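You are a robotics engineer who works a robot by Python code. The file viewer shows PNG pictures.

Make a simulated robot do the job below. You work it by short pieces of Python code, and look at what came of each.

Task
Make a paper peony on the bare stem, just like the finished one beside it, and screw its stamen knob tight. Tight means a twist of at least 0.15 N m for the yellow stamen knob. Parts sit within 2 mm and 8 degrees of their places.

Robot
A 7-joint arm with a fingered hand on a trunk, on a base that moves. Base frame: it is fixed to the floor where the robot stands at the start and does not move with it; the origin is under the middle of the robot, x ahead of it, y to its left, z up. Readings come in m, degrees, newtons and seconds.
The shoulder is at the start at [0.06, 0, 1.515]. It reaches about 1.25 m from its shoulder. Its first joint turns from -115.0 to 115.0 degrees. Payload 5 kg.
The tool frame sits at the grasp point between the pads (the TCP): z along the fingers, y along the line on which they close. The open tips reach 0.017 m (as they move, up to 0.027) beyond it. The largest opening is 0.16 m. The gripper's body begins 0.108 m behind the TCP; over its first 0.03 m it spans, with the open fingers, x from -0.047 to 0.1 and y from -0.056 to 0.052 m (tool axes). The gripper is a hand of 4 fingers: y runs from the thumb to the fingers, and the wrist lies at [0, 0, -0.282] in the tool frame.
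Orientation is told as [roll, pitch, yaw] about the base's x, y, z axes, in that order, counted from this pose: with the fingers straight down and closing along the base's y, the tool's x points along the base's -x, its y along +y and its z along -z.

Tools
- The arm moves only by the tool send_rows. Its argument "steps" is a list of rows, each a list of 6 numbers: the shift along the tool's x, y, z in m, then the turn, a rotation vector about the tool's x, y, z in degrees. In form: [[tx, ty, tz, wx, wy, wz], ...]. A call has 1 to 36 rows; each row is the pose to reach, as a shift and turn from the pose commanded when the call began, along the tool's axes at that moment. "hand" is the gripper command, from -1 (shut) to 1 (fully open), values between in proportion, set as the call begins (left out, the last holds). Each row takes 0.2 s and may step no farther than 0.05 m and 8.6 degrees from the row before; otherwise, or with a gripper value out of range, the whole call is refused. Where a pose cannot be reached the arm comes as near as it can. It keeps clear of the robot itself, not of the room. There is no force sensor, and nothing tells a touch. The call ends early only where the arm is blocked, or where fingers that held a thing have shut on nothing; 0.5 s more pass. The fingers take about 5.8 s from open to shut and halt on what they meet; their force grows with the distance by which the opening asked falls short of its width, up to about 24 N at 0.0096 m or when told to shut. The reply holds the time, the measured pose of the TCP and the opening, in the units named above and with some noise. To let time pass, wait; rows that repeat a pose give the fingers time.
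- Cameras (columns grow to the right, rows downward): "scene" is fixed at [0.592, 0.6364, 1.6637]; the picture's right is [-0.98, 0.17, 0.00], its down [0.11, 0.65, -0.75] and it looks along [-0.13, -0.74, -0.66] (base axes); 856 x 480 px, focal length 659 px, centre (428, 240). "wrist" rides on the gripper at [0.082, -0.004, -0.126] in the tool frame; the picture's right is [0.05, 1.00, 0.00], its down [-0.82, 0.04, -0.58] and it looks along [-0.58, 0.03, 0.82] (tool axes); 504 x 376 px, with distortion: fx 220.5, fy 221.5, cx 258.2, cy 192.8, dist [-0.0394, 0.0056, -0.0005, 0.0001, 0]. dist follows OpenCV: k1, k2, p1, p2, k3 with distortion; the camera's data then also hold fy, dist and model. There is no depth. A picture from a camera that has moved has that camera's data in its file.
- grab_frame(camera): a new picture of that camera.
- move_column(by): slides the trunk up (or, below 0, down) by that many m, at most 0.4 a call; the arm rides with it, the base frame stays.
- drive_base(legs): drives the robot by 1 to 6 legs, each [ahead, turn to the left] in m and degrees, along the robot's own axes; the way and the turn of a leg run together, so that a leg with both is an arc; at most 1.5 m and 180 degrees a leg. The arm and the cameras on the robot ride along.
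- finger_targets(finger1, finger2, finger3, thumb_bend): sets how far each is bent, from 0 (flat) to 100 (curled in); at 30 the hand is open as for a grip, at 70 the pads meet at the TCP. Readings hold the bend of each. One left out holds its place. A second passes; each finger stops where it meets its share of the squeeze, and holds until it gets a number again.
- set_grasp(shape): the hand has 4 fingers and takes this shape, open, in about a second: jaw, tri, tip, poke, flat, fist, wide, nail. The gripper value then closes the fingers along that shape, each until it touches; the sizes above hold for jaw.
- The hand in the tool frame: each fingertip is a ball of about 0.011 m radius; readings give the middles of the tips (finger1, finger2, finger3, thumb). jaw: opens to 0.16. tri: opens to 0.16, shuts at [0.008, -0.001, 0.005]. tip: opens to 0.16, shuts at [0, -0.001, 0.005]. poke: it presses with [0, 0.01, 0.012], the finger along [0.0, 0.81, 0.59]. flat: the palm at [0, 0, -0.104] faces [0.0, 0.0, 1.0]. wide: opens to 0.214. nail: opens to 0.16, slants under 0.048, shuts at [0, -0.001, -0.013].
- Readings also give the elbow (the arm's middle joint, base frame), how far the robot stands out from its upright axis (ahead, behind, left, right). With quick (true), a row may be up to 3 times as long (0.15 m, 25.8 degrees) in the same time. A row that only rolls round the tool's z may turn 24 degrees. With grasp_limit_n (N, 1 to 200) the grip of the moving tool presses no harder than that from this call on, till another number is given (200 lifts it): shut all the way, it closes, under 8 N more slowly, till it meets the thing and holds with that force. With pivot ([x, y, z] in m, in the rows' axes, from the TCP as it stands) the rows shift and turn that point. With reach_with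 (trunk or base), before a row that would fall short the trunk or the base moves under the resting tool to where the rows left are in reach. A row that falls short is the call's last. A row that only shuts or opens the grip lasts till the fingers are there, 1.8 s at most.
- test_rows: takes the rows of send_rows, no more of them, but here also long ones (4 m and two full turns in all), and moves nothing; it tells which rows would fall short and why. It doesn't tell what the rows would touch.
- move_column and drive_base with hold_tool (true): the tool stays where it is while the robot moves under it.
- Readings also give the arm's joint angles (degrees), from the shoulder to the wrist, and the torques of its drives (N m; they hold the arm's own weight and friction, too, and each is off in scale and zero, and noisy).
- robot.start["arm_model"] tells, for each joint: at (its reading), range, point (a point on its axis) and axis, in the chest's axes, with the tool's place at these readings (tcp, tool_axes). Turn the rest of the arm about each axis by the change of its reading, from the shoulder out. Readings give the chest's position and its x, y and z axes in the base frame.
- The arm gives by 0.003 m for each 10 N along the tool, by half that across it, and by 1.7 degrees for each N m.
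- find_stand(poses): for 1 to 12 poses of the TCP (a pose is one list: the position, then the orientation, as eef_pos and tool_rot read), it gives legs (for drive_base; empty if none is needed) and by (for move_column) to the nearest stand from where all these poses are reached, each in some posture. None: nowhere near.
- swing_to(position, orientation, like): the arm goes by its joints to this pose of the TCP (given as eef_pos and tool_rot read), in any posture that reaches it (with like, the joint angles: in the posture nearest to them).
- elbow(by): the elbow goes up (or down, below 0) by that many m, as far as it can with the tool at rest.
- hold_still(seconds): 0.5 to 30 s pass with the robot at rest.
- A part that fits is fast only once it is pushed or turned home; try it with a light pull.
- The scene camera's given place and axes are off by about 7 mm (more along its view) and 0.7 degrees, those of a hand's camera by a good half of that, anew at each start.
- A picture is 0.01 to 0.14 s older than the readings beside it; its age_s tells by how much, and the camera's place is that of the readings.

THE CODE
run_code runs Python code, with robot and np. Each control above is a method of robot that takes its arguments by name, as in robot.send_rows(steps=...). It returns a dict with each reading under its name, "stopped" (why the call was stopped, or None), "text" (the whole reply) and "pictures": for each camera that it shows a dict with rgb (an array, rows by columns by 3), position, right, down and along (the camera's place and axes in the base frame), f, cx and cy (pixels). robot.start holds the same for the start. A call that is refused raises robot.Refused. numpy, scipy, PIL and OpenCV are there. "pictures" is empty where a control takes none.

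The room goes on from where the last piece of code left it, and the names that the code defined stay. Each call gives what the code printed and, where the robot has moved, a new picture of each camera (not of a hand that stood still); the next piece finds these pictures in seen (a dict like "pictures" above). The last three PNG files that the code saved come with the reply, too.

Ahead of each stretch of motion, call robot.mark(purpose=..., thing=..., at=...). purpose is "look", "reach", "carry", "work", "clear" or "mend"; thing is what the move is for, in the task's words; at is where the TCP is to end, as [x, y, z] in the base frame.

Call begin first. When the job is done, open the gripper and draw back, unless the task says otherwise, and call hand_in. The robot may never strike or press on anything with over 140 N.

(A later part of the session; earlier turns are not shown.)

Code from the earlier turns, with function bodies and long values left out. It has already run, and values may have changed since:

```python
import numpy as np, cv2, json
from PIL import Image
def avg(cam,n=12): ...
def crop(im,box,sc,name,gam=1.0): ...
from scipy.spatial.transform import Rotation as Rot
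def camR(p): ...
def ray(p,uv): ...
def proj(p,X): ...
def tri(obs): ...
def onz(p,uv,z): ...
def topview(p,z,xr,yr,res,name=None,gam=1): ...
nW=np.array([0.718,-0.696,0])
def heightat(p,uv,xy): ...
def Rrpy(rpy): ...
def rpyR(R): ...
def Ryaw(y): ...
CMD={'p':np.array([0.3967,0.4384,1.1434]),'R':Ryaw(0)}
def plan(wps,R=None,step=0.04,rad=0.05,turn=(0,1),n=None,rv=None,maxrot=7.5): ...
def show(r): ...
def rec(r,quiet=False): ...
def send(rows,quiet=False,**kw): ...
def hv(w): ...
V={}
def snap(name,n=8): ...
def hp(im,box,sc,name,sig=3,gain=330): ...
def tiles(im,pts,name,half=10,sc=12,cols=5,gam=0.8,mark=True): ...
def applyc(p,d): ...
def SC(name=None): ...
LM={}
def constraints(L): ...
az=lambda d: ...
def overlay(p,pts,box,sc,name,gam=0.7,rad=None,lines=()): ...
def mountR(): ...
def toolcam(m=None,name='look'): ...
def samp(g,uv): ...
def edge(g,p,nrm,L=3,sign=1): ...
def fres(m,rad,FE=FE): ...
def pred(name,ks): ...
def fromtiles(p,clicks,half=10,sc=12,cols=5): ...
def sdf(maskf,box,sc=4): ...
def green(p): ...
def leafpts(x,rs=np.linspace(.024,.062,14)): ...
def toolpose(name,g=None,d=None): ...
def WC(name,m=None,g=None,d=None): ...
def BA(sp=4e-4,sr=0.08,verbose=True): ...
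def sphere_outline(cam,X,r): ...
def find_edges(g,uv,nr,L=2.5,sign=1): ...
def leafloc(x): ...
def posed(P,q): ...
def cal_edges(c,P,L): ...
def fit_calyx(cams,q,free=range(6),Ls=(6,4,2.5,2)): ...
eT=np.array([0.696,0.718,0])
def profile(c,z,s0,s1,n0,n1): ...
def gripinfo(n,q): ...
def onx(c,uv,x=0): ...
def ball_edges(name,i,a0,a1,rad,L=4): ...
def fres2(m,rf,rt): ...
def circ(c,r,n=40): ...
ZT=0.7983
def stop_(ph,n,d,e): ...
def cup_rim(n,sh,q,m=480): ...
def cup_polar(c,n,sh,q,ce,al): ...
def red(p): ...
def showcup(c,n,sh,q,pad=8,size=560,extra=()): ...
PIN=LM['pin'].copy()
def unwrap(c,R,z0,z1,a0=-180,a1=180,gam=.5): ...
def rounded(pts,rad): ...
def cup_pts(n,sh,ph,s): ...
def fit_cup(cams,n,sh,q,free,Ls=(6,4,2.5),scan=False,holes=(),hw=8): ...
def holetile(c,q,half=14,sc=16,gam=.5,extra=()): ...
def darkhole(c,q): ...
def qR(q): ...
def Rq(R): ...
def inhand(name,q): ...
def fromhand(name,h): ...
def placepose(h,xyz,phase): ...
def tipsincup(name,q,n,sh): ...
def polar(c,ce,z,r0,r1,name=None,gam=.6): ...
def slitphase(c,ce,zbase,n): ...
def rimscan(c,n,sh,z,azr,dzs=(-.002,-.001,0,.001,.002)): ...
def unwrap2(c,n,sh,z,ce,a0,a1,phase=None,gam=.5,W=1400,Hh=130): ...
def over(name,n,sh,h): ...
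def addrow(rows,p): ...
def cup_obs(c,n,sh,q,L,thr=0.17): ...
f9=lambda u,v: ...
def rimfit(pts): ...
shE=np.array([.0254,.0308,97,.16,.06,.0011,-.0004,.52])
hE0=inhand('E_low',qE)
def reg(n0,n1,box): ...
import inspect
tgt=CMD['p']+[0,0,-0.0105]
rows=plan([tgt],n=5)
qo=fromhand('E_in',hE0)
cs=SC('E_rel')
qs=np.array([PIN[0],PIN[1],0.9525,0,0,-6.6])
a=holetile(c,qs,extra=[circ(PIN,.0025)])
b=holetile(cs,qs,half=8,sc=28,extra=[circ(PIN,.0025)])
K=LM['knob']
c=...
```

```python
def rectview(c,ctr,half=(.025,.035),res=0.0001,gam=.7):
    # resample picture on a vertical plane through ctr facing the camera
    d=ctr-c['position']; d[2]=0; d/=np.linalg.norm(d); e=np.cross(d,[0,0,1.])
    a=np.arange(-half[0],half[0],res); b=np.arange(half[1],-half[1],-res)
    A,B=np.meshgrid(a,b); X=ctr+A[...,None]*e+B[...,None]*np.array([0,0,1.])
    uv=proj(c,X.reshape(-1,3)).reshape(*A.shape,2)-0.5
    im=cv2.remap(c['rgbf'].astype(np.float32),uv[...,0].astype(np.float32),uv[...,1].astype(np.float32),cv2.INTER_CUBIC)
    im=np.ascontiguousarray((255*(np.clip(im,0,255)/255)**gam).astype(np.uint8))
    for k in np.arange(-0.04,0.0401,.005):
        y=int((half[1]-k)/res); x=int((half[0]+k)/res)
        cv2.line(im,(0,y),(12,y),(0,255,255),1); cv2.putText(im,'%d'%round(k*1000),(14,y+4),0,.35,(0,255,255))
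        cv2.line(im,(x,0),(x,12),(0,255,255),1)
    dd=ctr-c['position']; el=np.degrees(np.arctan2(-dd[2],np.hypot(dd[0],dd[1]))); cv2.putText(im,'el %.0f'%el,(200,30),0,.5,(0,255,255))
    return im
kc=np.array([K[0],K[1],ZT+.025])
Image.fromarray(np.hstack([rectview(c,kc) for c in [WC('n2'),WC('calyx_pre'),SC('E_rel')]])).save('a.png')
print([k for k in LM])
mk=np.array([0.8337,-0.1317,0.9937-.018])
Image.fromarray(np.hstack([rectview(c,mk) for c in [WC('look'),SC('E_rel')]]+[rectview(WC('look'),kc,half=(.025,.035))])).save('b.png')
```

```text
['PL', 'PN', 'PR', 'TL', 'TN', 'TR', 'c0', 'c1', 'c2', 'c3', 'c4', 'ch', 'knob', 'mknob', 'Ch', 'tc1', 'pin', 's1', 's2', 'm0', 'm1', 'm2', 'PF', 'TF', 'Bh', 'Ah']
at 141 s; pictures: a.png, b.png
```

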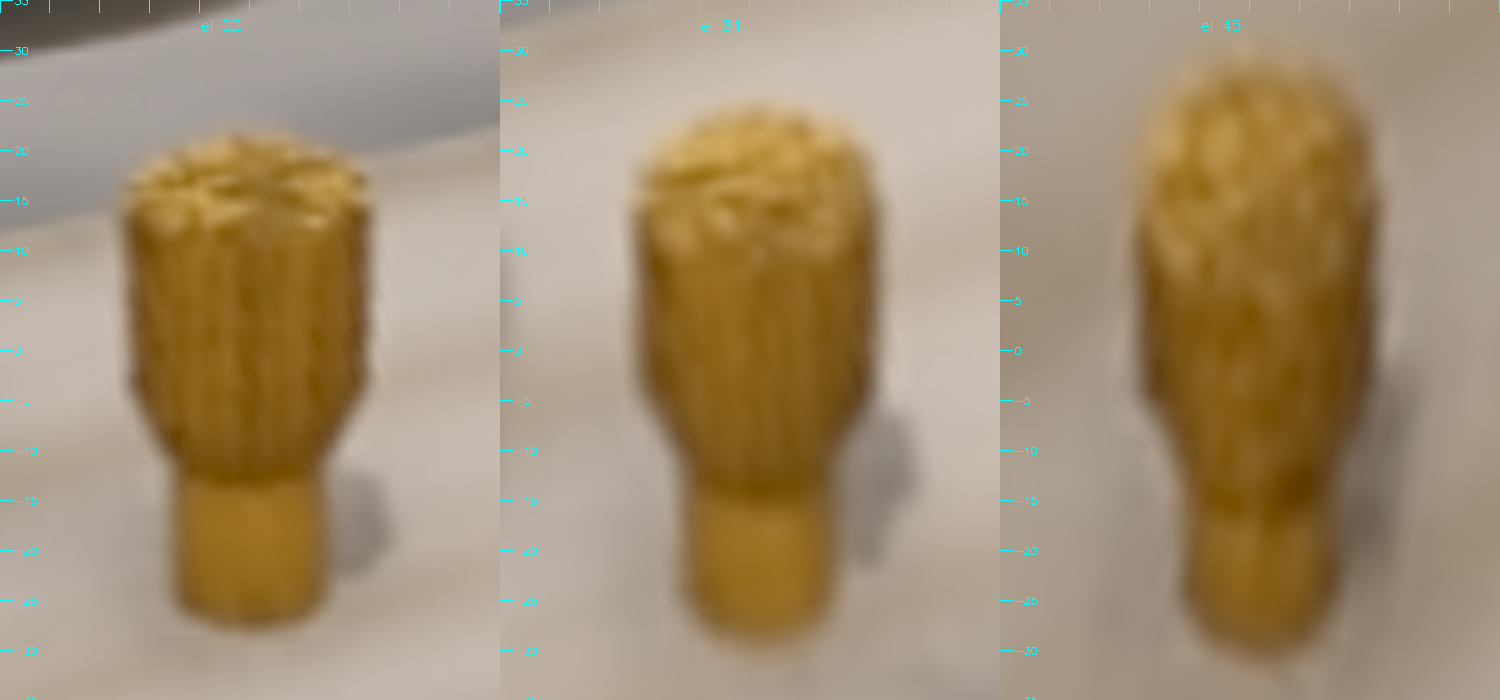

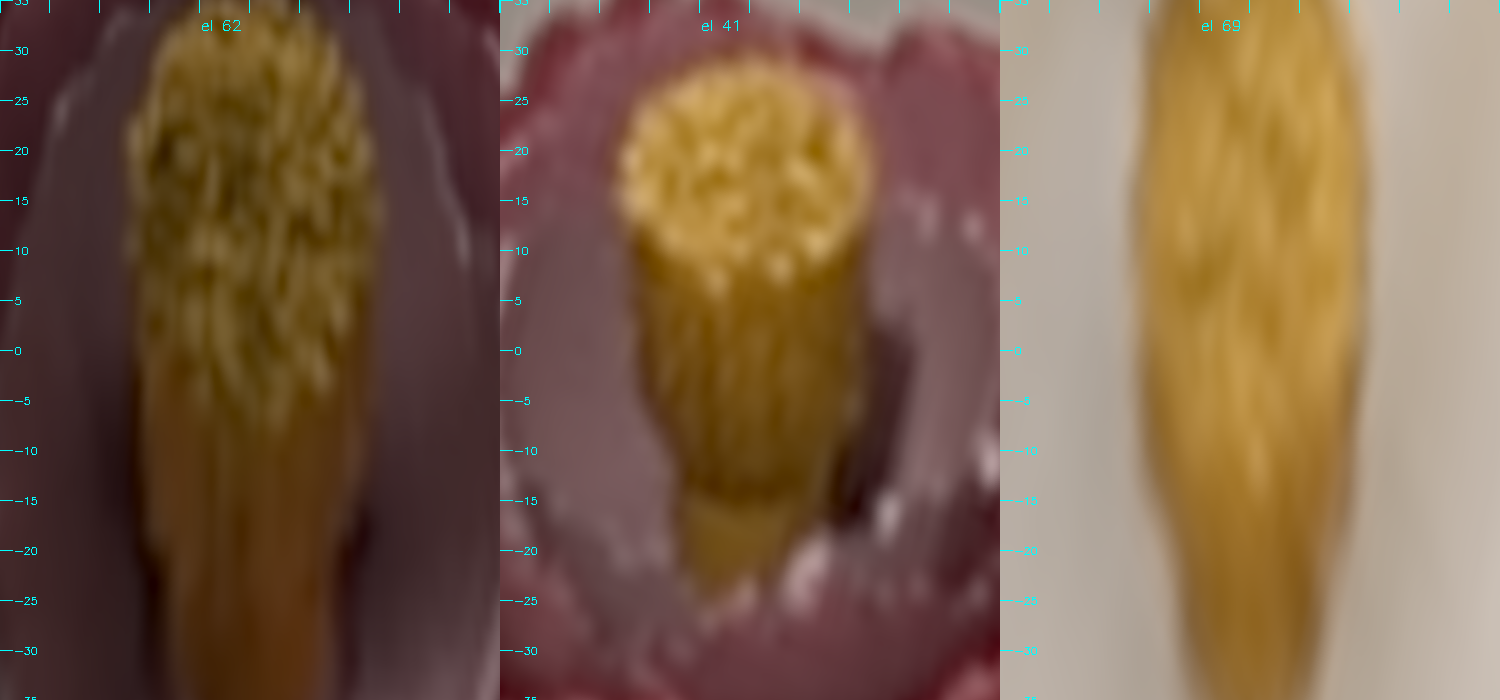

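```python
for n in V:
    r=V[n]['r']; p,R=toolpose(n); cs=SC(n) if V[n].get('s') is not None else None
    if cs is None: continue
    d=R.T@(cs['position']-p); d/=np.linalg.norm(d)
    print(n,r.get('shape'),r['opening'],rpyR(R).round(0),d.round(2))
def handview(n,sc=5):
    cs=SC(n); p,R=toolpose(n); u=proj(cs,p+R@np.array([0.02,0.02,-0.08]))[0].round().astype(int)
    box=(max(u[0]-75,0),max(u[1]-85,0),u[0]+75,max(u[1]-85,0)+170)
    L=[]
    for z in (-0.108,-0.138):
        L.append(p+np.array([[-.047,-.056,z],[.1,-.056,z],[.1,.052,z],[-.047,.052,z],[-.047,-.056,z]])@R.T)
    return overlay(cs,[p+R@np.array([.082,-.004,-.126])],box,sc,None,gam=.6,lines=L)
Image.fromarray(np.hstack([handview('D_rel'),handview('E_rel')])).save('a.png')
Image.fromarray(np.hstack([handview('C_pre'),handview('calyx_pre')])).save('b.png')
```

```text
look jaw 0.1598 [ -0.   0. -44.] [ 0.68  0.39 -0.62]
start jaw 0.1598 [-0. -0.  0.] [-0.32  0.34 -0.88]
calyx_pre fingers 0.1373 [ -0.   0. -65.] [ 0.62  0.17 -0.77]
calyx_low fingers 0.1151 [ -0.   0. -65.] [ 0.59  0.16 -0.79]
calyx_grip fingers 0.0926 [ -0.   0. -65.] [ 0.58  0.16 -0.79]
calyx_grip2 fingers 0.0742 [ -0.   0. -65.] [ 0.58  0.16 -0.79]
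calyx_grip3 fingers 0.0702 [ -0.   0. -65.] [ 0.58  0.16 -0.79]
calyx_grip4 fingers 0.0657 [ -0.   0. -65.] [ 0.58  0.16 -0.79]
calyx_lift fingers 0.0577 [ -0.   0. -65.] [ 0.6   0.17 -0.78]
cg5 fingers 0.0884 [  1.   0. -69.] [ 0.6   0.14 -0.79]
cg6 fingers 0.0881 [  1.   0. -69.] [ 0.59  0.14 -0.79]
cg7 fingers 0.0781 [ -0.   0. -69.] [ 0.59  0.11 -0.8 ]
cg8 fingers 0.072 [ -0.   0. -69.] [ 0.6   0.11 -0.8 ]
cg9 fingers 0.072 [ -0.   0. -69.] [ 0.6   0.11 -0.8 ]
cg10 fingers 0.0634 [ -0.   0. -69.] [ 0.6   0.11 -0.8 ]
cg11 fingers 0.0536 [ -0.   0. -69.] [ 0.6   0.11 -0.79]
n1 nail 0.0345 [ -0.   0. -69.] [ 0.61  0.11 -0.79]
n2 nail 0.0216 [ -0.   0. -69.] [ 0.59  0.11 -0.8 ]
n3 nail 0.0149 [ -0.   0. -69.] [ 0.59  0.11 -0.8 ]
n4 nail 0.0145 [ -0.   0. -69.] [ 0.6   0.11 -0.79]
s1 nail 0.0145 [  0.  -0. -42.] [ 0.47  0.57 -0.68]
s2 nail 0.0145 [ -0.   0. -42.] [ 0.51  0.55 -0.66]
s3 nail 0.0145 [ -0.   0. -42.] [ 0.51  0.55 -0.66]
s4 nail 0.0151 [ -0.   0. -42.] [ 0.5   0.54 -0.68]
s5 nail 0.032 [ -0.   0. -42.] [ 0.5   0.54 -0.68]
A_pre jaw 0.1596 [ -0.   0. -44.] [ 0.52  0.64 -0.57]
A_low jaw 0.1402 [ -0.   0. -44.] [ 0.5   0.62 -0.6 ]
A_grip jaw 0.1215 [ -0.   0. -44.] [ 0.5   0.62 -0.61]
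A_lift jaw 0.1097 [ -0.   0. -44.] [ 0.51  0.62 -0.6 ]
A_lift2 jaw 0.1097 [ -0.   0. -44.] [ 0.51  0.63 -0.58]
A_over jaw 0.1097 [ -6.   1. -48.] [ 0.58  0.44 -0.68]
A_in jaw 0.1097 [ -6.   1. -48.] [ 0.58  0.43 -0.69]
A_seat jaw 0.1092 [ -6.   1. -48.] [ 0.57  0.43 -0.7 ]
A_rel jaw 0.1479 [ -6.   1. -48.] [ 0.57  0.43 -0.7 ]
B_pre jaw 0.1478 [ -0.   0. -68.] [ 0.69  0.41 -0.59]
B_low jaw 0.1221 [ -0.   0. -68.] [ 0.64  0.37 -0.68]
B_grip jaw 0.1026 [ -0.   0. -68.] [ 0.64  0.37 -0.68]
B_lift jaw 0.1019 [ -0.   0. -68.] [ 0.64  0.38 -0.67]
B_over jaw 0.1019 [ -2.  -0. -69.] [ 0.71  0.25 -0.65]
B_in jaw 0.1019 [ -2.  -0. -69.] [ 0.71  0.25 -0.66]
B_rel jaw 0.121 [ -2.  -0. -69.] [ 0.7   0.25 -0.66]
C_pre jaw 0.1208 [  1.   0. -44.] [ 0.58  0.58 -0.58]
C_low jaw 0.1011 [  1.   0. -44.] [ 0.55  0.55 -0.63]
C_grip jaw 0.0837 [  1.   0. -44.] [ 0.55  0.55 -0.63]
C_lift jaw 0.0835 [  1.   0. -44.] [ 0.56  0.55 -0.62]
C_over jaw 0.0835 [  1.  -0. -62.] [ 0.68  0.37 -0.63]
C_in jaw 0.0835 [  1.  -0. -62.] [ 0.68  0.36 -0.64]
C_rel jaw 0.1005 [  1.  -0. -62.] [ 0.68  0.36 -0.64]
D_pre jaw 0.0824 [  1.   0. -44.] [ 0.34  0.77 -0.54]
D_low jaw 0.0824 [  1.   0. -50.] [ 0.42  0.71 -0.56]
D_grip jaw 0.0667 [  1.   0. -50.] [ 0.42  0.71 -0.56]
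D_lift jaw 0.0664 [  1.   0. -50.] [ 0.42  0.72 -0.55]
D_over jaw 0.0664 [  2.   0. -36.] [ 0.46  0.65 -0.61]
D_in jaw 0.0664 [  2.   0. -36.] [ 0.45  0.64 -0.62]
D_rel jaw 0.0822 [  2.   0. -36.] [ 0.45  0.64 -0.62]
E_pre nail 0.0484 [ -0.   0. -37.] [ 0.23  0.81 -0.54]
E_low nail 0.0484 [ -0.   0. -36.] [ 0.21  0.8  -0.56]
E_grip nail 0.0467 [ -0.   0. -36.] [ 0.21  0.8  -0.56]
E_lift nail 0.0467 [ -0.   0. -36.] [ 0.21  0.8  -0.55]
E_lift2 nail 0.0467 [ -0.   0. -36.] [ 0.22  0.81 -0.54]
E_over nail 0.0467 [ -0.   0. -43.] [ 0.52  0.56 -0.64]
E_in nail 0.0467 [ -0.   0. -43.] [ 0.52  0.56 -0.65]
E_rel nail 0.0523 [ -0.   0. -43.] [ 0.52  0.56 -0.65]
at 141 s; pictures: a.png, b.png
```

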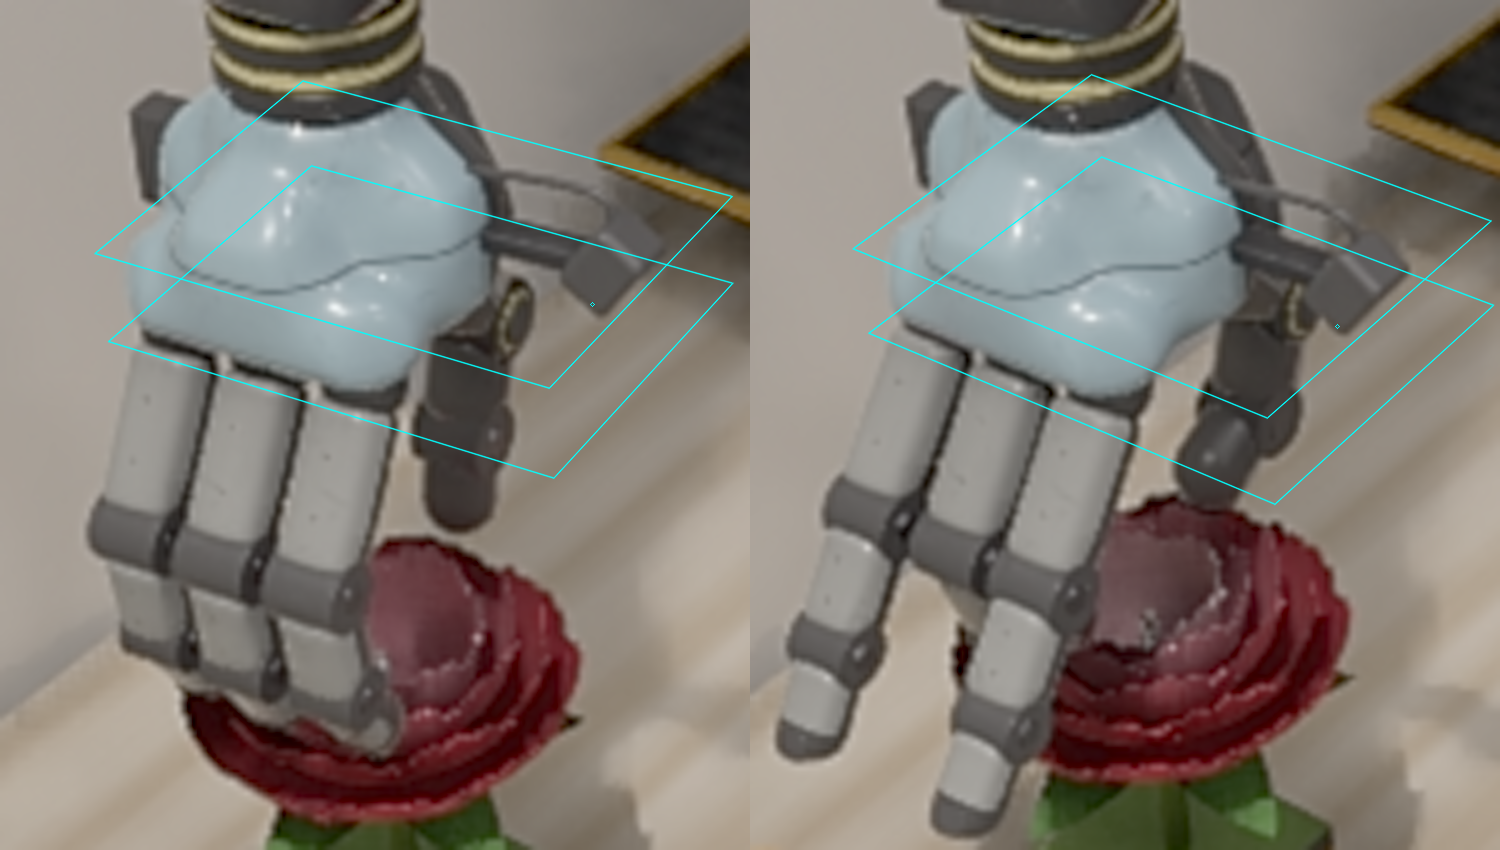

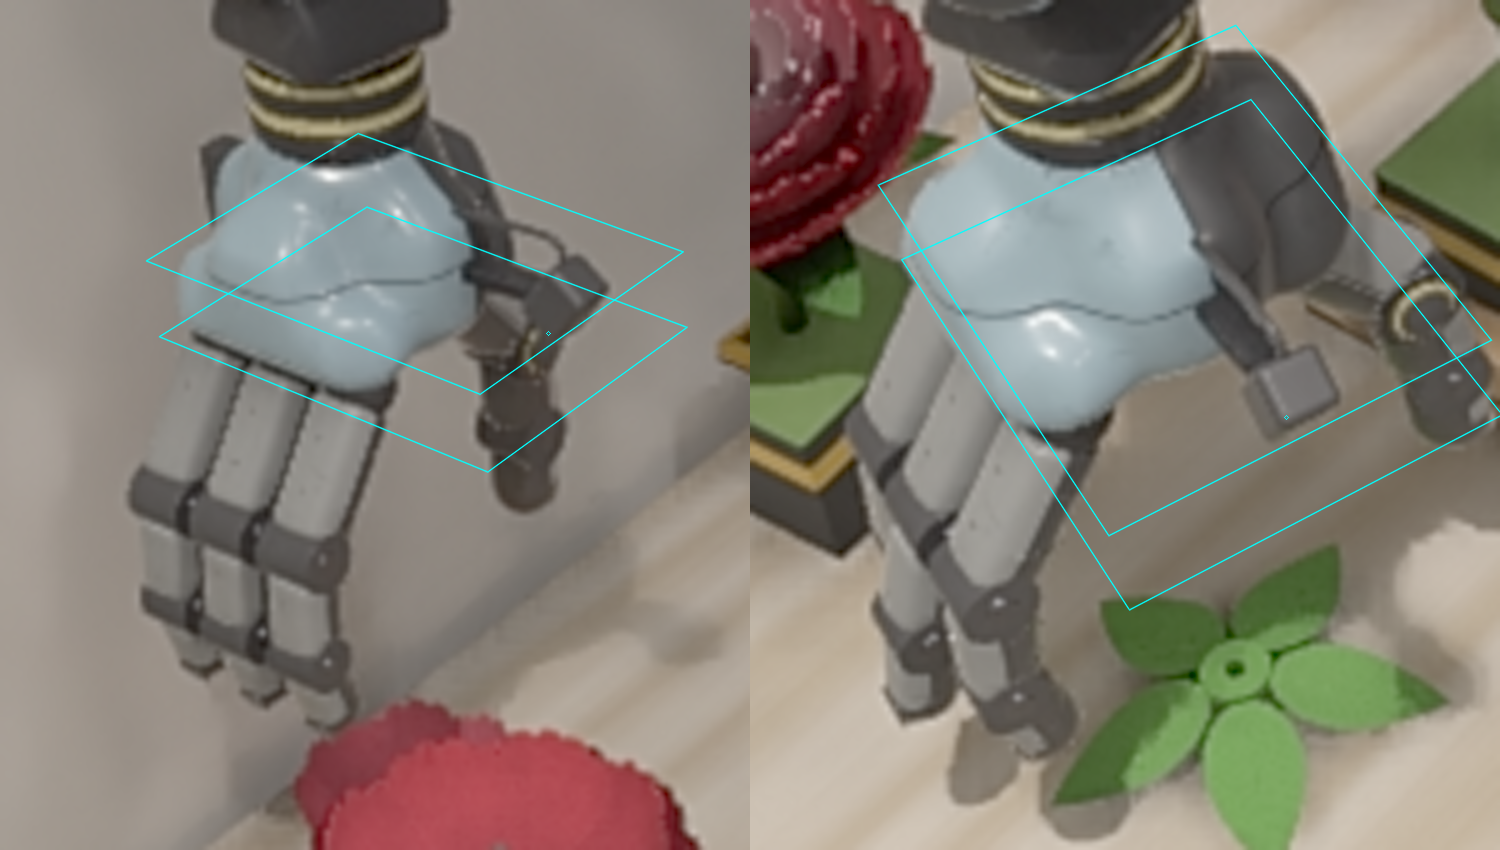

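```python
def hbox(n):
    cs=SC(n); p,R=toolpose(n); u=proj(cs,p+R@np.array([0.02,0.02,-0.08]))[0].round().astype(int)
    return np.array([max(u[0]-75,0),max(u[1]-85,0)])
def tray(n,px):
    cs=SC(n); p,R=toolpose(n); uv=hbox(n)+np.array(px)/5.
    d=ray(cs,*uv) if len(inspect.signature(ray).parameters)==3 else ray(cs,uv)
    d=np.array(d).reshape(-1)[-3:]
    return R.T@(cs['position']-p),R.T@d/np.linalg.norm(d)
def ttri(obs):
    A=np.zeros((3,3));b=np.zeros(3);Rs=[tray(*o) for o in obs]
    for o,d in Rs: M=np.eye(3)-np.outer(d,d);A+=M;b+=M@o
    X=np.linalg.solve(A,b); return X,[round(1000*np.linalg.norm(np.cross(X-o,d)),1) for o,d in Rs]
def tplane(n,px,ax,val):
    o,d=tray(n,px); return o+d*(val-o[ax])/d[ax]
print('box top near corner',ttri([('D_rel',(132,106)),('E_rel',(906-750,100)),('C_pre',(200,148))]))
for y in (0.005,0.012,0.02): print(y,tplane('D_rel',(132,106),1,y),tplane('D_rel',(143,195),1,y),tplane('D_rel',(155,92),1,-y))
print('PIP f1',tplane('D_rel',(347,597),0,.044),'DIP',tplane('D_rel',(370,705),0,.043))
print('spare PIP',tplane('E_rel',(1075-750,603),0,.044),'DIP',tplane('E_rel',(1025-750,735),0,.043))
print('cam',ttri([('calyx_pre',(1340-750,392)),('C_pre',(583,257)),('E_rel',(1380-750,230))]),ttri([('calyx_pre',(1275-750,438)),('C_pre',(555,343)),('E_rel',(1345-750,335)),('D_rel',(600,315))]))
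Image.fromarray(np.hstack([handview('E_lift2'),handview('n2')])).save('a.png')
Image.fromarray(np.hstack([handview('cg11'),handview('look')])).save('b.png')
```

```text
box top near corner (array([-0.0684,  0.0006, -0.1521]), [np.float64(0.9), np.float64(0.7), np.float64(1.1)])
0.005 [-0.0643  0.005  -0.1564] [-0.0649  0.005  -0.1261] [-0.0632 -0.005  -0.1561]
0.012 [-0.0587  0.012  -0.1615] [-0.0592  0.012  -0.1315] [-0.0688 -0.012  -0.1511]
0.02 [-0.0523  0.02   -0.1674] [-0.0528  0.02   -0.1378] [-0.0751 -0.02   -0.1453]
PIP f1 [ 0.044   0.0752 -0.0627] DIP [ 0.043   0.068  -0.0164]
spare PIP [ 0.044   0.0767 -0.064 ] DIP [ 0.043   0.1033 -0.033 ]
cam (array([ 0.0968, -0.0115, -0.1549]), [np.float64(7.7), np.float64(3.0), np.float64(5.0)]) (array([ 0.0885,  0.0016, -0.1278]), [np.float64(0.5), np.float64(1.1), np.float64(0.9), np.float64(0.8)])
at 141 s; pictures: a.png, b.png
```

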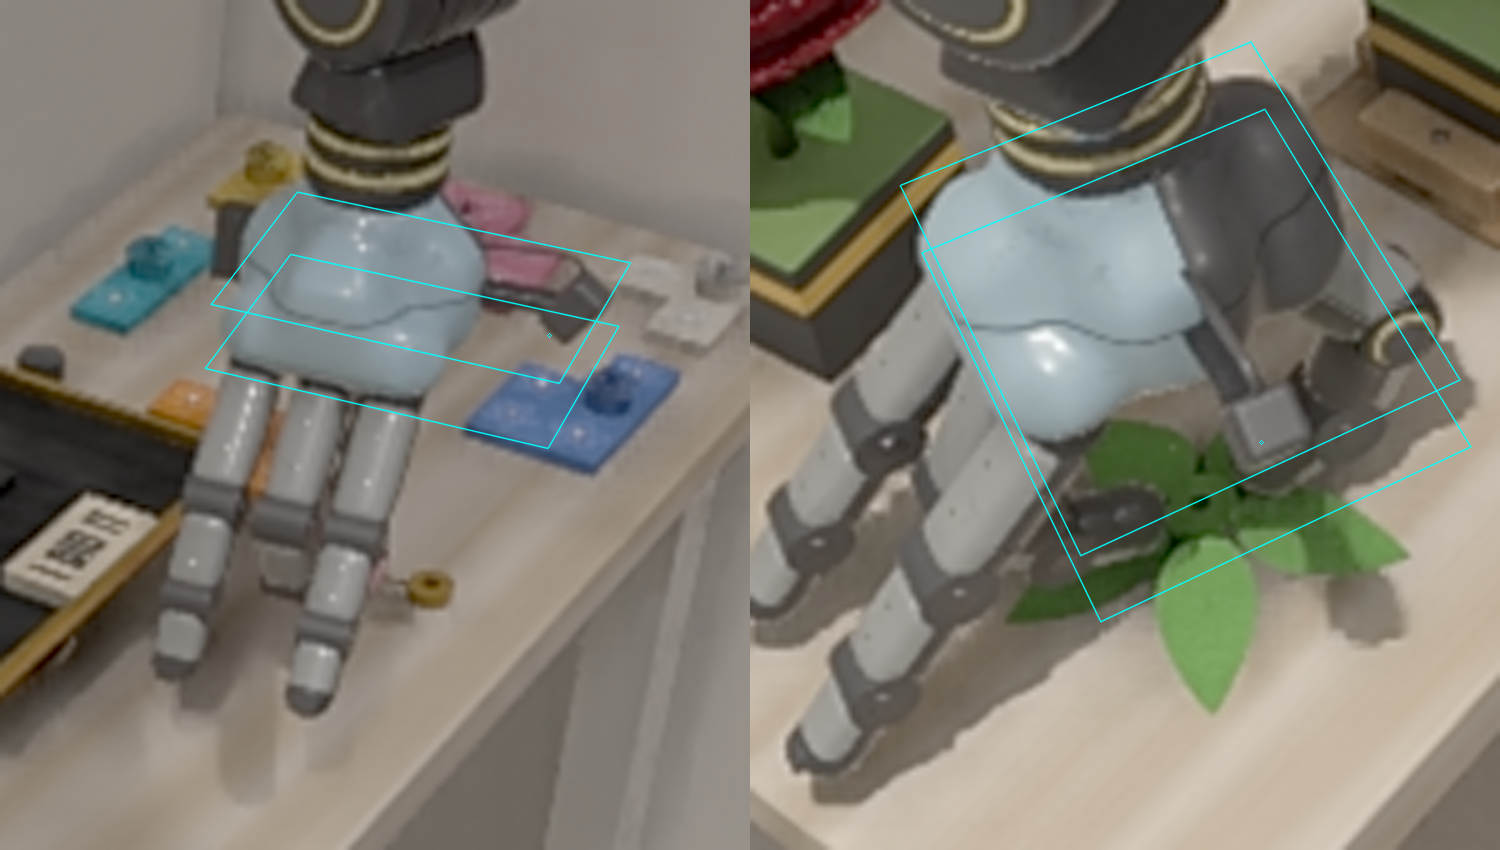

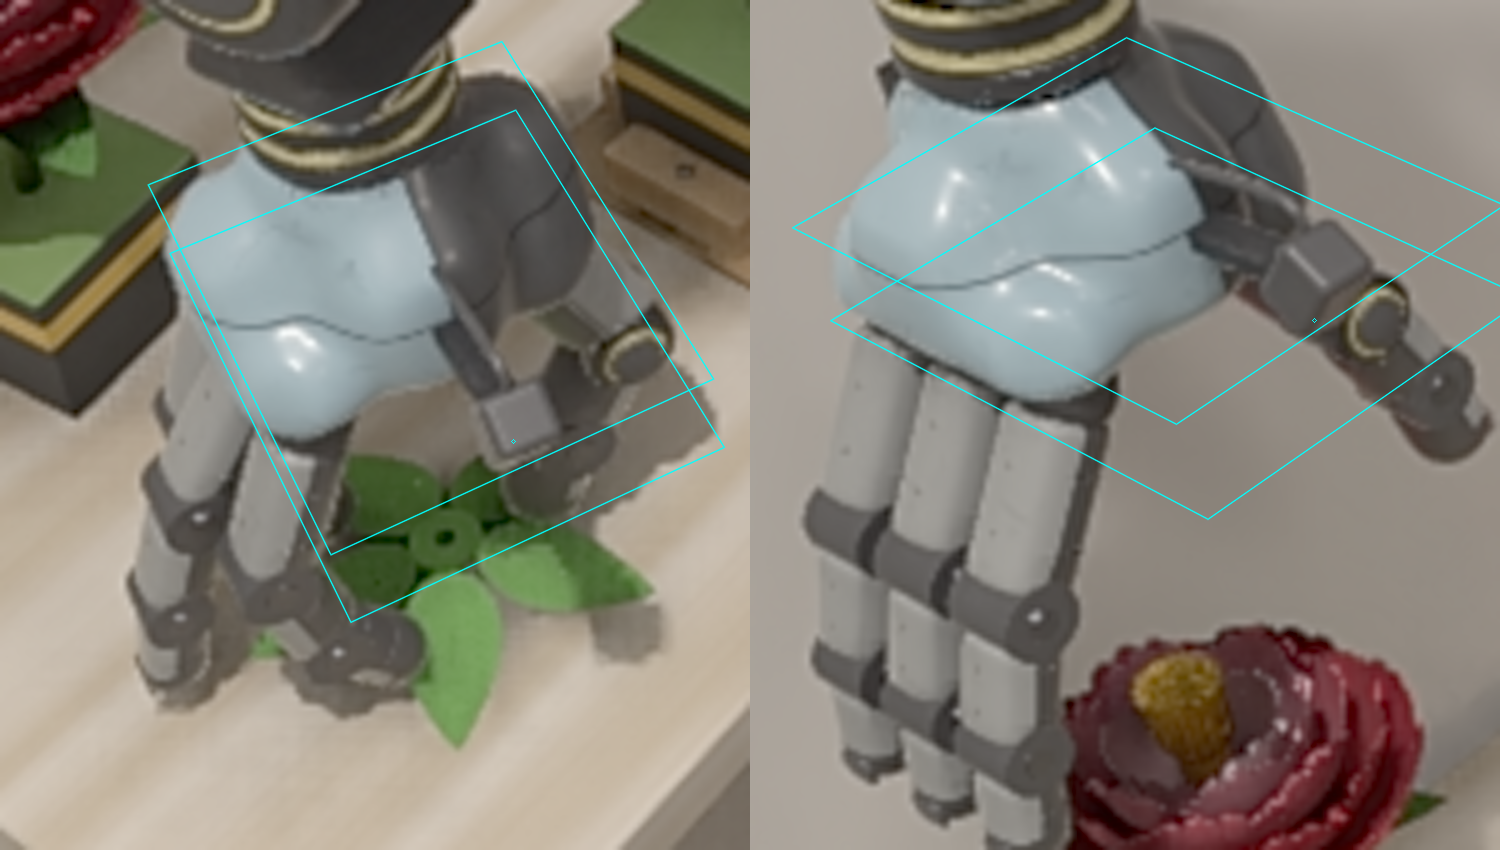

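```python
crop(V['calyx_pre']['w']['rgbf'],(0,100,504,376),3,'a.png',gam=.6)
crop(V['look']['w']['rgbf'],(40,0,400,300),3,'b.png',gam=.6)
crop(V['E_lift2']['s']['rgbf'],(125,195,410,375),5,'c.png',gam=.6)
for k in LM: print(k,LM[k])
```

```text
PL [ 0.6743 -0.1613  0.8034]
PN [ 0.5893 -0.0773  0.8034]
PR [ 0.5054 -0.1623  0.8034]
TL [ 0.6432 -0.1619  0.8627]
TN [ 0.5896 -0.1088  0.8627]
TR [ 0.5365 -0.1625  0.8627]
c0 [ 0.7446 -0.0478  0.7983]
c1 [ 0.6677 -0.0576  0.7983]
c2 [0.6347 0.0126 0.7983]
c3 [0.6911 0.0655 0.7983]
c4 [0.7588 0.0283 0.7983]
ch [0.6995 0.0002 0.8152]
knob [ 0.7368 -0.1957  0.8417]
mknob [ 0.8333 -0.1315  0.9937]
Ch [ 0.6216 -0.3692  0.8017]
tc1 [ 0.9986 -0.0887  0.7953]
pin [ 0.5902 -0.162   0.9695]
s1 [ 0.623  -0.1288  0.8242]
s2 [ 0.5566 -0.1291  0.8242]
m0 [ 0.7976 -0.0764  0.9146]
m1 [ 0.8746 -0.0824  0.9146]
m2 [ 0.7707 -0.1491  0.9148]
PF [ 0.5905 -0.2463  0.8034]
TF [ 0.59   -0.2155  0.8627]
Bh [ 0.4471 -0.266   0.8016]
Ah [ 0.4917 -0.4717  0.8016]
at 141 s; pictures: a.png, b.png, c.png
```

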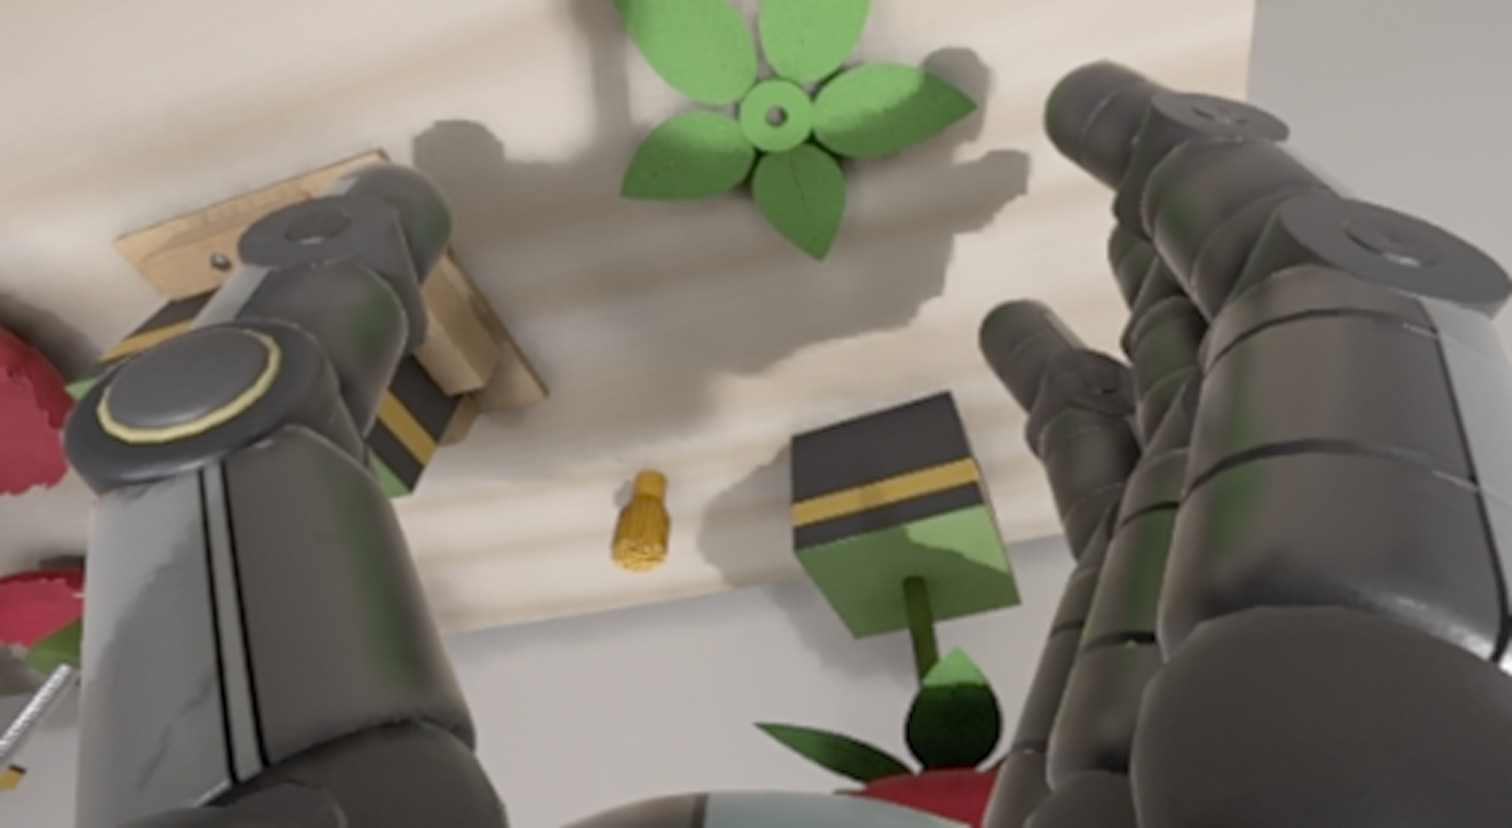

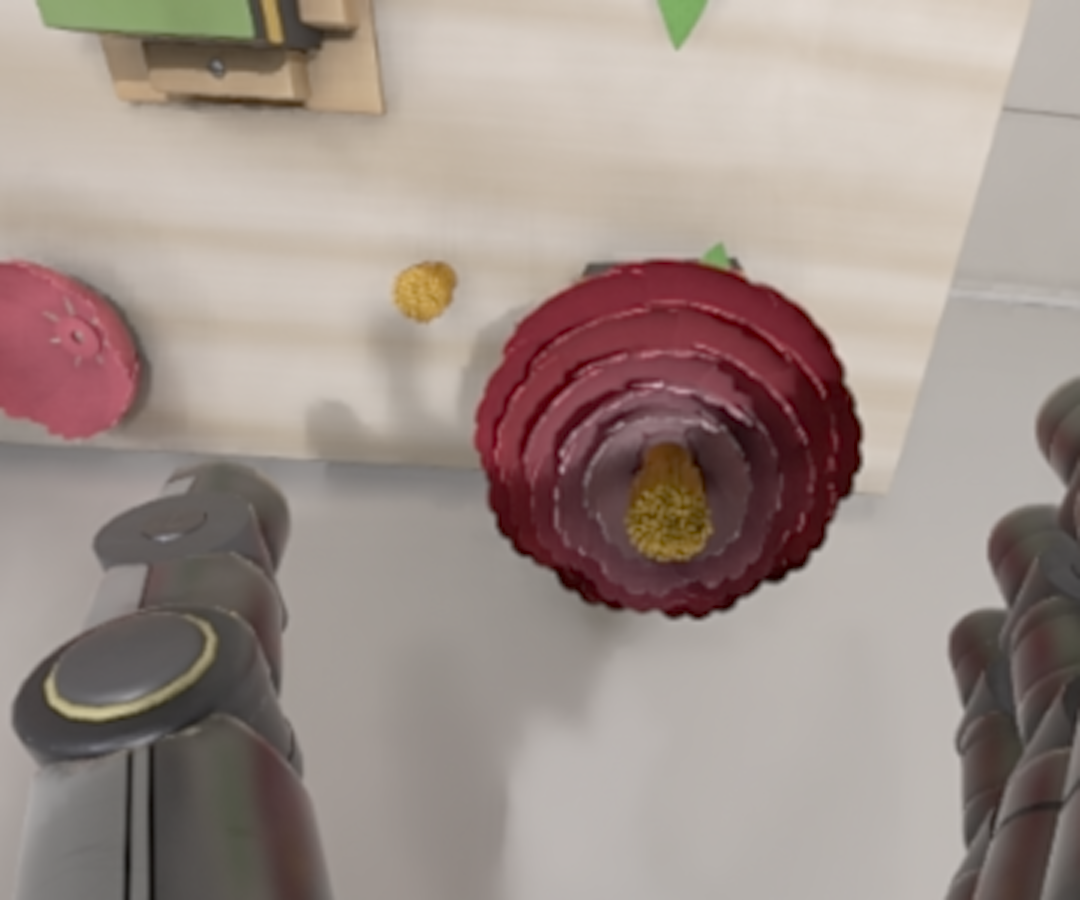

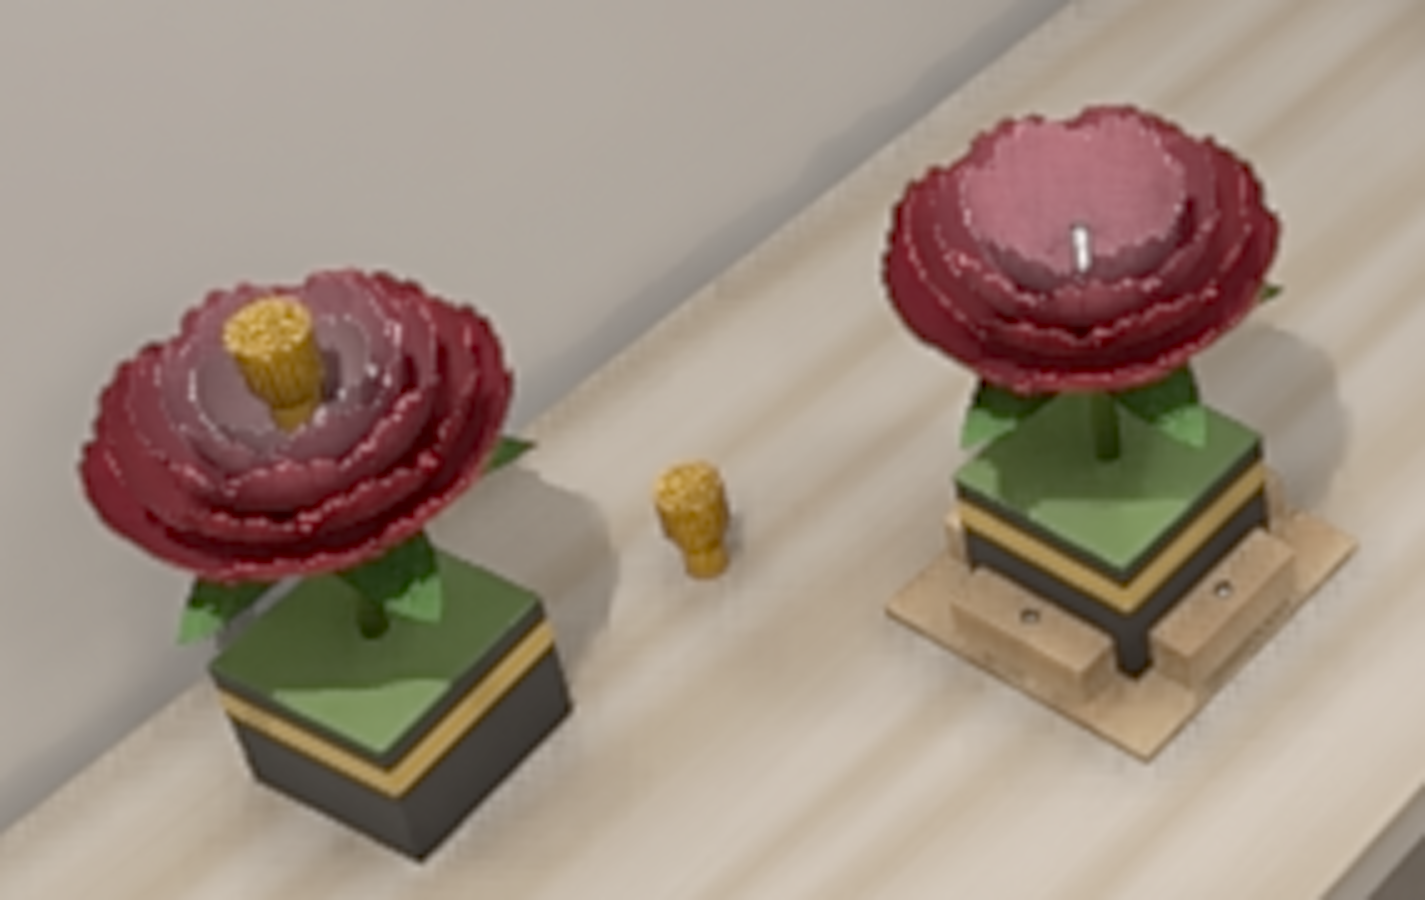

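```python
from scipy.spatial import cKDTree
def chain(pts,rs,k=6):
    o=[]
    for i in range(len(pts)-1):
        for t in np.linspace(0,1,k): o.append(np.r_[np.array(pts[i])*(1-t)+np.array(pts[i+1])*t,rs[i]*(1-t)+rs[i+1]*t])
    return o
def handmodel(shape='tip'):
    S=[]
    for x in (.03,0,-.03):
        if shape=='tip' and x: S+=chain([(x,.036,-.113),(x,.077,-.064),(x,.105,-.033),(x,.122,-.010)],[.017,.017,.016,.012])
        else: S+=chain([(x,.036,-.113),(x,.064,-.057),(x,.052,-.015),(x,.031,.006)],[.017,.017,.016,.012])
    S+=chain([(0,-.036,-.113),(0,-.066,-.06),(0,-.055,-.018),(0,-.033,.004)],[.02,.022,.018,.014])
    for z in (-.124,-.137,-.15):
        for x in np.linspace(-.032,.032,5):
            for y in np.linspace(-.012,.037,4): S.append([x,y,z,.017])
        for x in (-.02,0,.02): S.append([x,-.04,z,.017])
        for x in (-.028,.028): S.append([x,-.026,z,.017])
    S+=chain([(.045,-.004,-.135),(.089,-.004,-.137)],[.01,.017])
    for z in (-.128,-.14,-.15):
        for y in(-.008,0): S.append([-.061,y,z,.008])
    S+=chain([(0,0,-.17),(0,0,-.21),(0,0,-.24),(0,0,-.33)],[.035,.035,.052,.06])
    return np.array(S,float)
def flowerpts(c,dz,ph):
    P=[]
    prof=[(.011,.936),(.035,.941),(.055,.951),(.066,.962),(.066,.965),(.056,.975),(.045,.983),(.035,.988),(.02,.985),(0,.985)]
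    if dz: prof+=[(.012,.985),(.012,.9995),(0,.9995)]
    for q in chain([(a,0,b) for a,b in prof],[0]*len(prof),4):
        for a in np.radians(np.arange(0,360,4)): P.append([c[0]+q[0]*np.cos(a),c[1]+q[0]*np.sin(a),q[2]+dz])
    for k in range(5):
        a=np.radians(ph+72*k); e=np.array([np.cos(a),np.sin(a)]); f=np.array([-e[1],e[0]])
        for rr in np.linspace(.02,.067,14):
            for s_ in (-1,0,1): P.append([*(np.array(c[:2])+e*rr+f*s_*min(.015,(.067-rr)*.6)),.937-(rr-.011)*.3+dz])
    for a in np.linspace(-.038,.038,16):
        for b in np.linspace(-.038,.038,16):
            for z in ([.8627] if max(abs(a),abs(b))<.0379 else np.linspace(.81,.8627,10)): P.append(np.r_[c[:2],0]+eT*a+nW*b+[0,0,z+dz])
    return np.array(P)
eT=np.array(eT);nW=np.array(nW)
TM=cKDTree(flowerpts(LM['mknob'],-.0055,50.5)); TF=cKDTree(flowerpts(PIN,0,44.6))
def clear(p,R,S):
    X=p+S[:,:3]@R.T
    return np.array([(TM.query(X)[0]-S[:,3]).min(),(TF.query(X)[0]-S[:,3]).min(),(0.775-X@nW-S[:,3]).min()])
def Rt(yaw,ty=0,tx=0): return Ryaw(yaw)@Rot.from_rotvec([0,-ty,0],degrees=True).as_matrix()@Rot.from_rotvec([-tx,0,0],degrees=True).as_matrix()
print(Ryaw(0).T@Rt(0,10,0)@[0,0,-1],Ryaw(0).T@Rt(0,0,10)@[0,0,-1])
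pk=np.array([K[0],K[1],ZT+.040])
for shape in('tip','jaw'):
    S=handmodel(shape)
    for ty in (-15,-8,0,5,10,15,20):
        res=sorted([(round(1000*clear(pk,Rt(yaw,ty,tx),S).min(),1),yaw,tx) for yaw in range(-180,180,3) for tx in (-2,0,2.4,5)],reverse=True)
        b=res[0]; o=[r for r in res if abs((r[1]-b[1]+180)%360-180)>50][0]
        print(shape,ty,b,(1000*clear(pk,Rt(b[1],ty,b[2]),S)).round(0),o,(1000*clear(pk,Rt(o[1],ty,o[2]),S)).round(0))
```

```text
[ 0.1736  0.     -0.9848] [ 0.     -0.1736 -0.9848]
tip -15 (np.float64(-3.2), 177, 5) [ 9. -3.  1.] (np.float64(-3.7), -81, 5) [-4. 22. -2.]
tip -8 (np.float64(-0.5), 162, 2.4) [ 0. -1. 19.] (np.float64(-5.8), -81, 5) [-6. 15. -1.]
tip 0 (np.float64(-3.0), 18, 5) [-3. 20. 24.] (np.float64(-3.2), 174, -2) [-3. 16. -1.]
tip 5 (np.float64(7.9), 15, 5) [ 8.  9. 29.] (np.float64(-2.2), 117, -2) [-2.  4. -2.]
tip 10 (np.float64(12.0), 30, 5) [12. 12. 22.] (np.float64(-5.4), 108, -2) [ 1. -3. -5.]
tip 15 (np.float64(3.5), 27, 5) [24.  3. 25.] (np.float64(-9.4), 78, 2.4) [18. -9. -7.]
tip 20 (np.float64(-2.1), 27, 5) [35. -2. 27.] (np.float64(-10.2), -45, -2) [-10.  -7.  70.]
jaw -15 (np.float64(12.2), -126, 0) [13. 12. 23.] (np.float64(-3.2), 177, 5) [ 9. -3. 43.]
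jaw -8 (np.float64(8.4), -117, 5) [ 8. 11. 25.] (np.float64(1.9), -177, -2) [ 3.  2. 29.]
jaw 0 (np.float64(-1.8), 66, -2) [-2.  9. 28.] (np.float64(-2.9), 177, -2) [-3. 16. 25.]
jaw 5 (np.float64(7.6), 69, -2) [ 8. 12. 27.] (np.float64(6.8), 15, 5) [ 7.  9. 29.]
jaw 10 (np.float64(14.3), 69, -2) [17. 14. 25.] (np.float64(7.8), 18, 5) [16.  8. 29.]
jaw 15 (np.float64(14.3), 63, 0) [22. 14. 20.] (np.float64(-3.6), 12, 5) [16. -4. 37.]
jaw 20 (np.float64(13.9), 57, 2.4) [30. 14. 14.] (np.float64(-6.8), -84, 5) [-7.  8. 45.]
at 141 s; pictures: none, as the robot has not moved
```

```python
def two(n,box=(90,135,420,245),sc=4.5):
    x0,y0,x1,y1=box; c=cv2.resize(V[n]['w']['rgbf'][y0:y1,x0:x1].astype(np.float32),None,fx=sc,fy=sc,interpolation=cv2.INTER_CUBIC)
    return (255*(np.clip(c,0,255)/255)**.5).astype(np.uint8)
Image.fromarray(np.vstack([two('n2'),two('D_grip')])).save('a.png')
Image.fromarray(np.vstack([two('E_pre'),two('cg11')])).save('b.png')
```

```text
at 141 s; pictures: a.png, b.png
```

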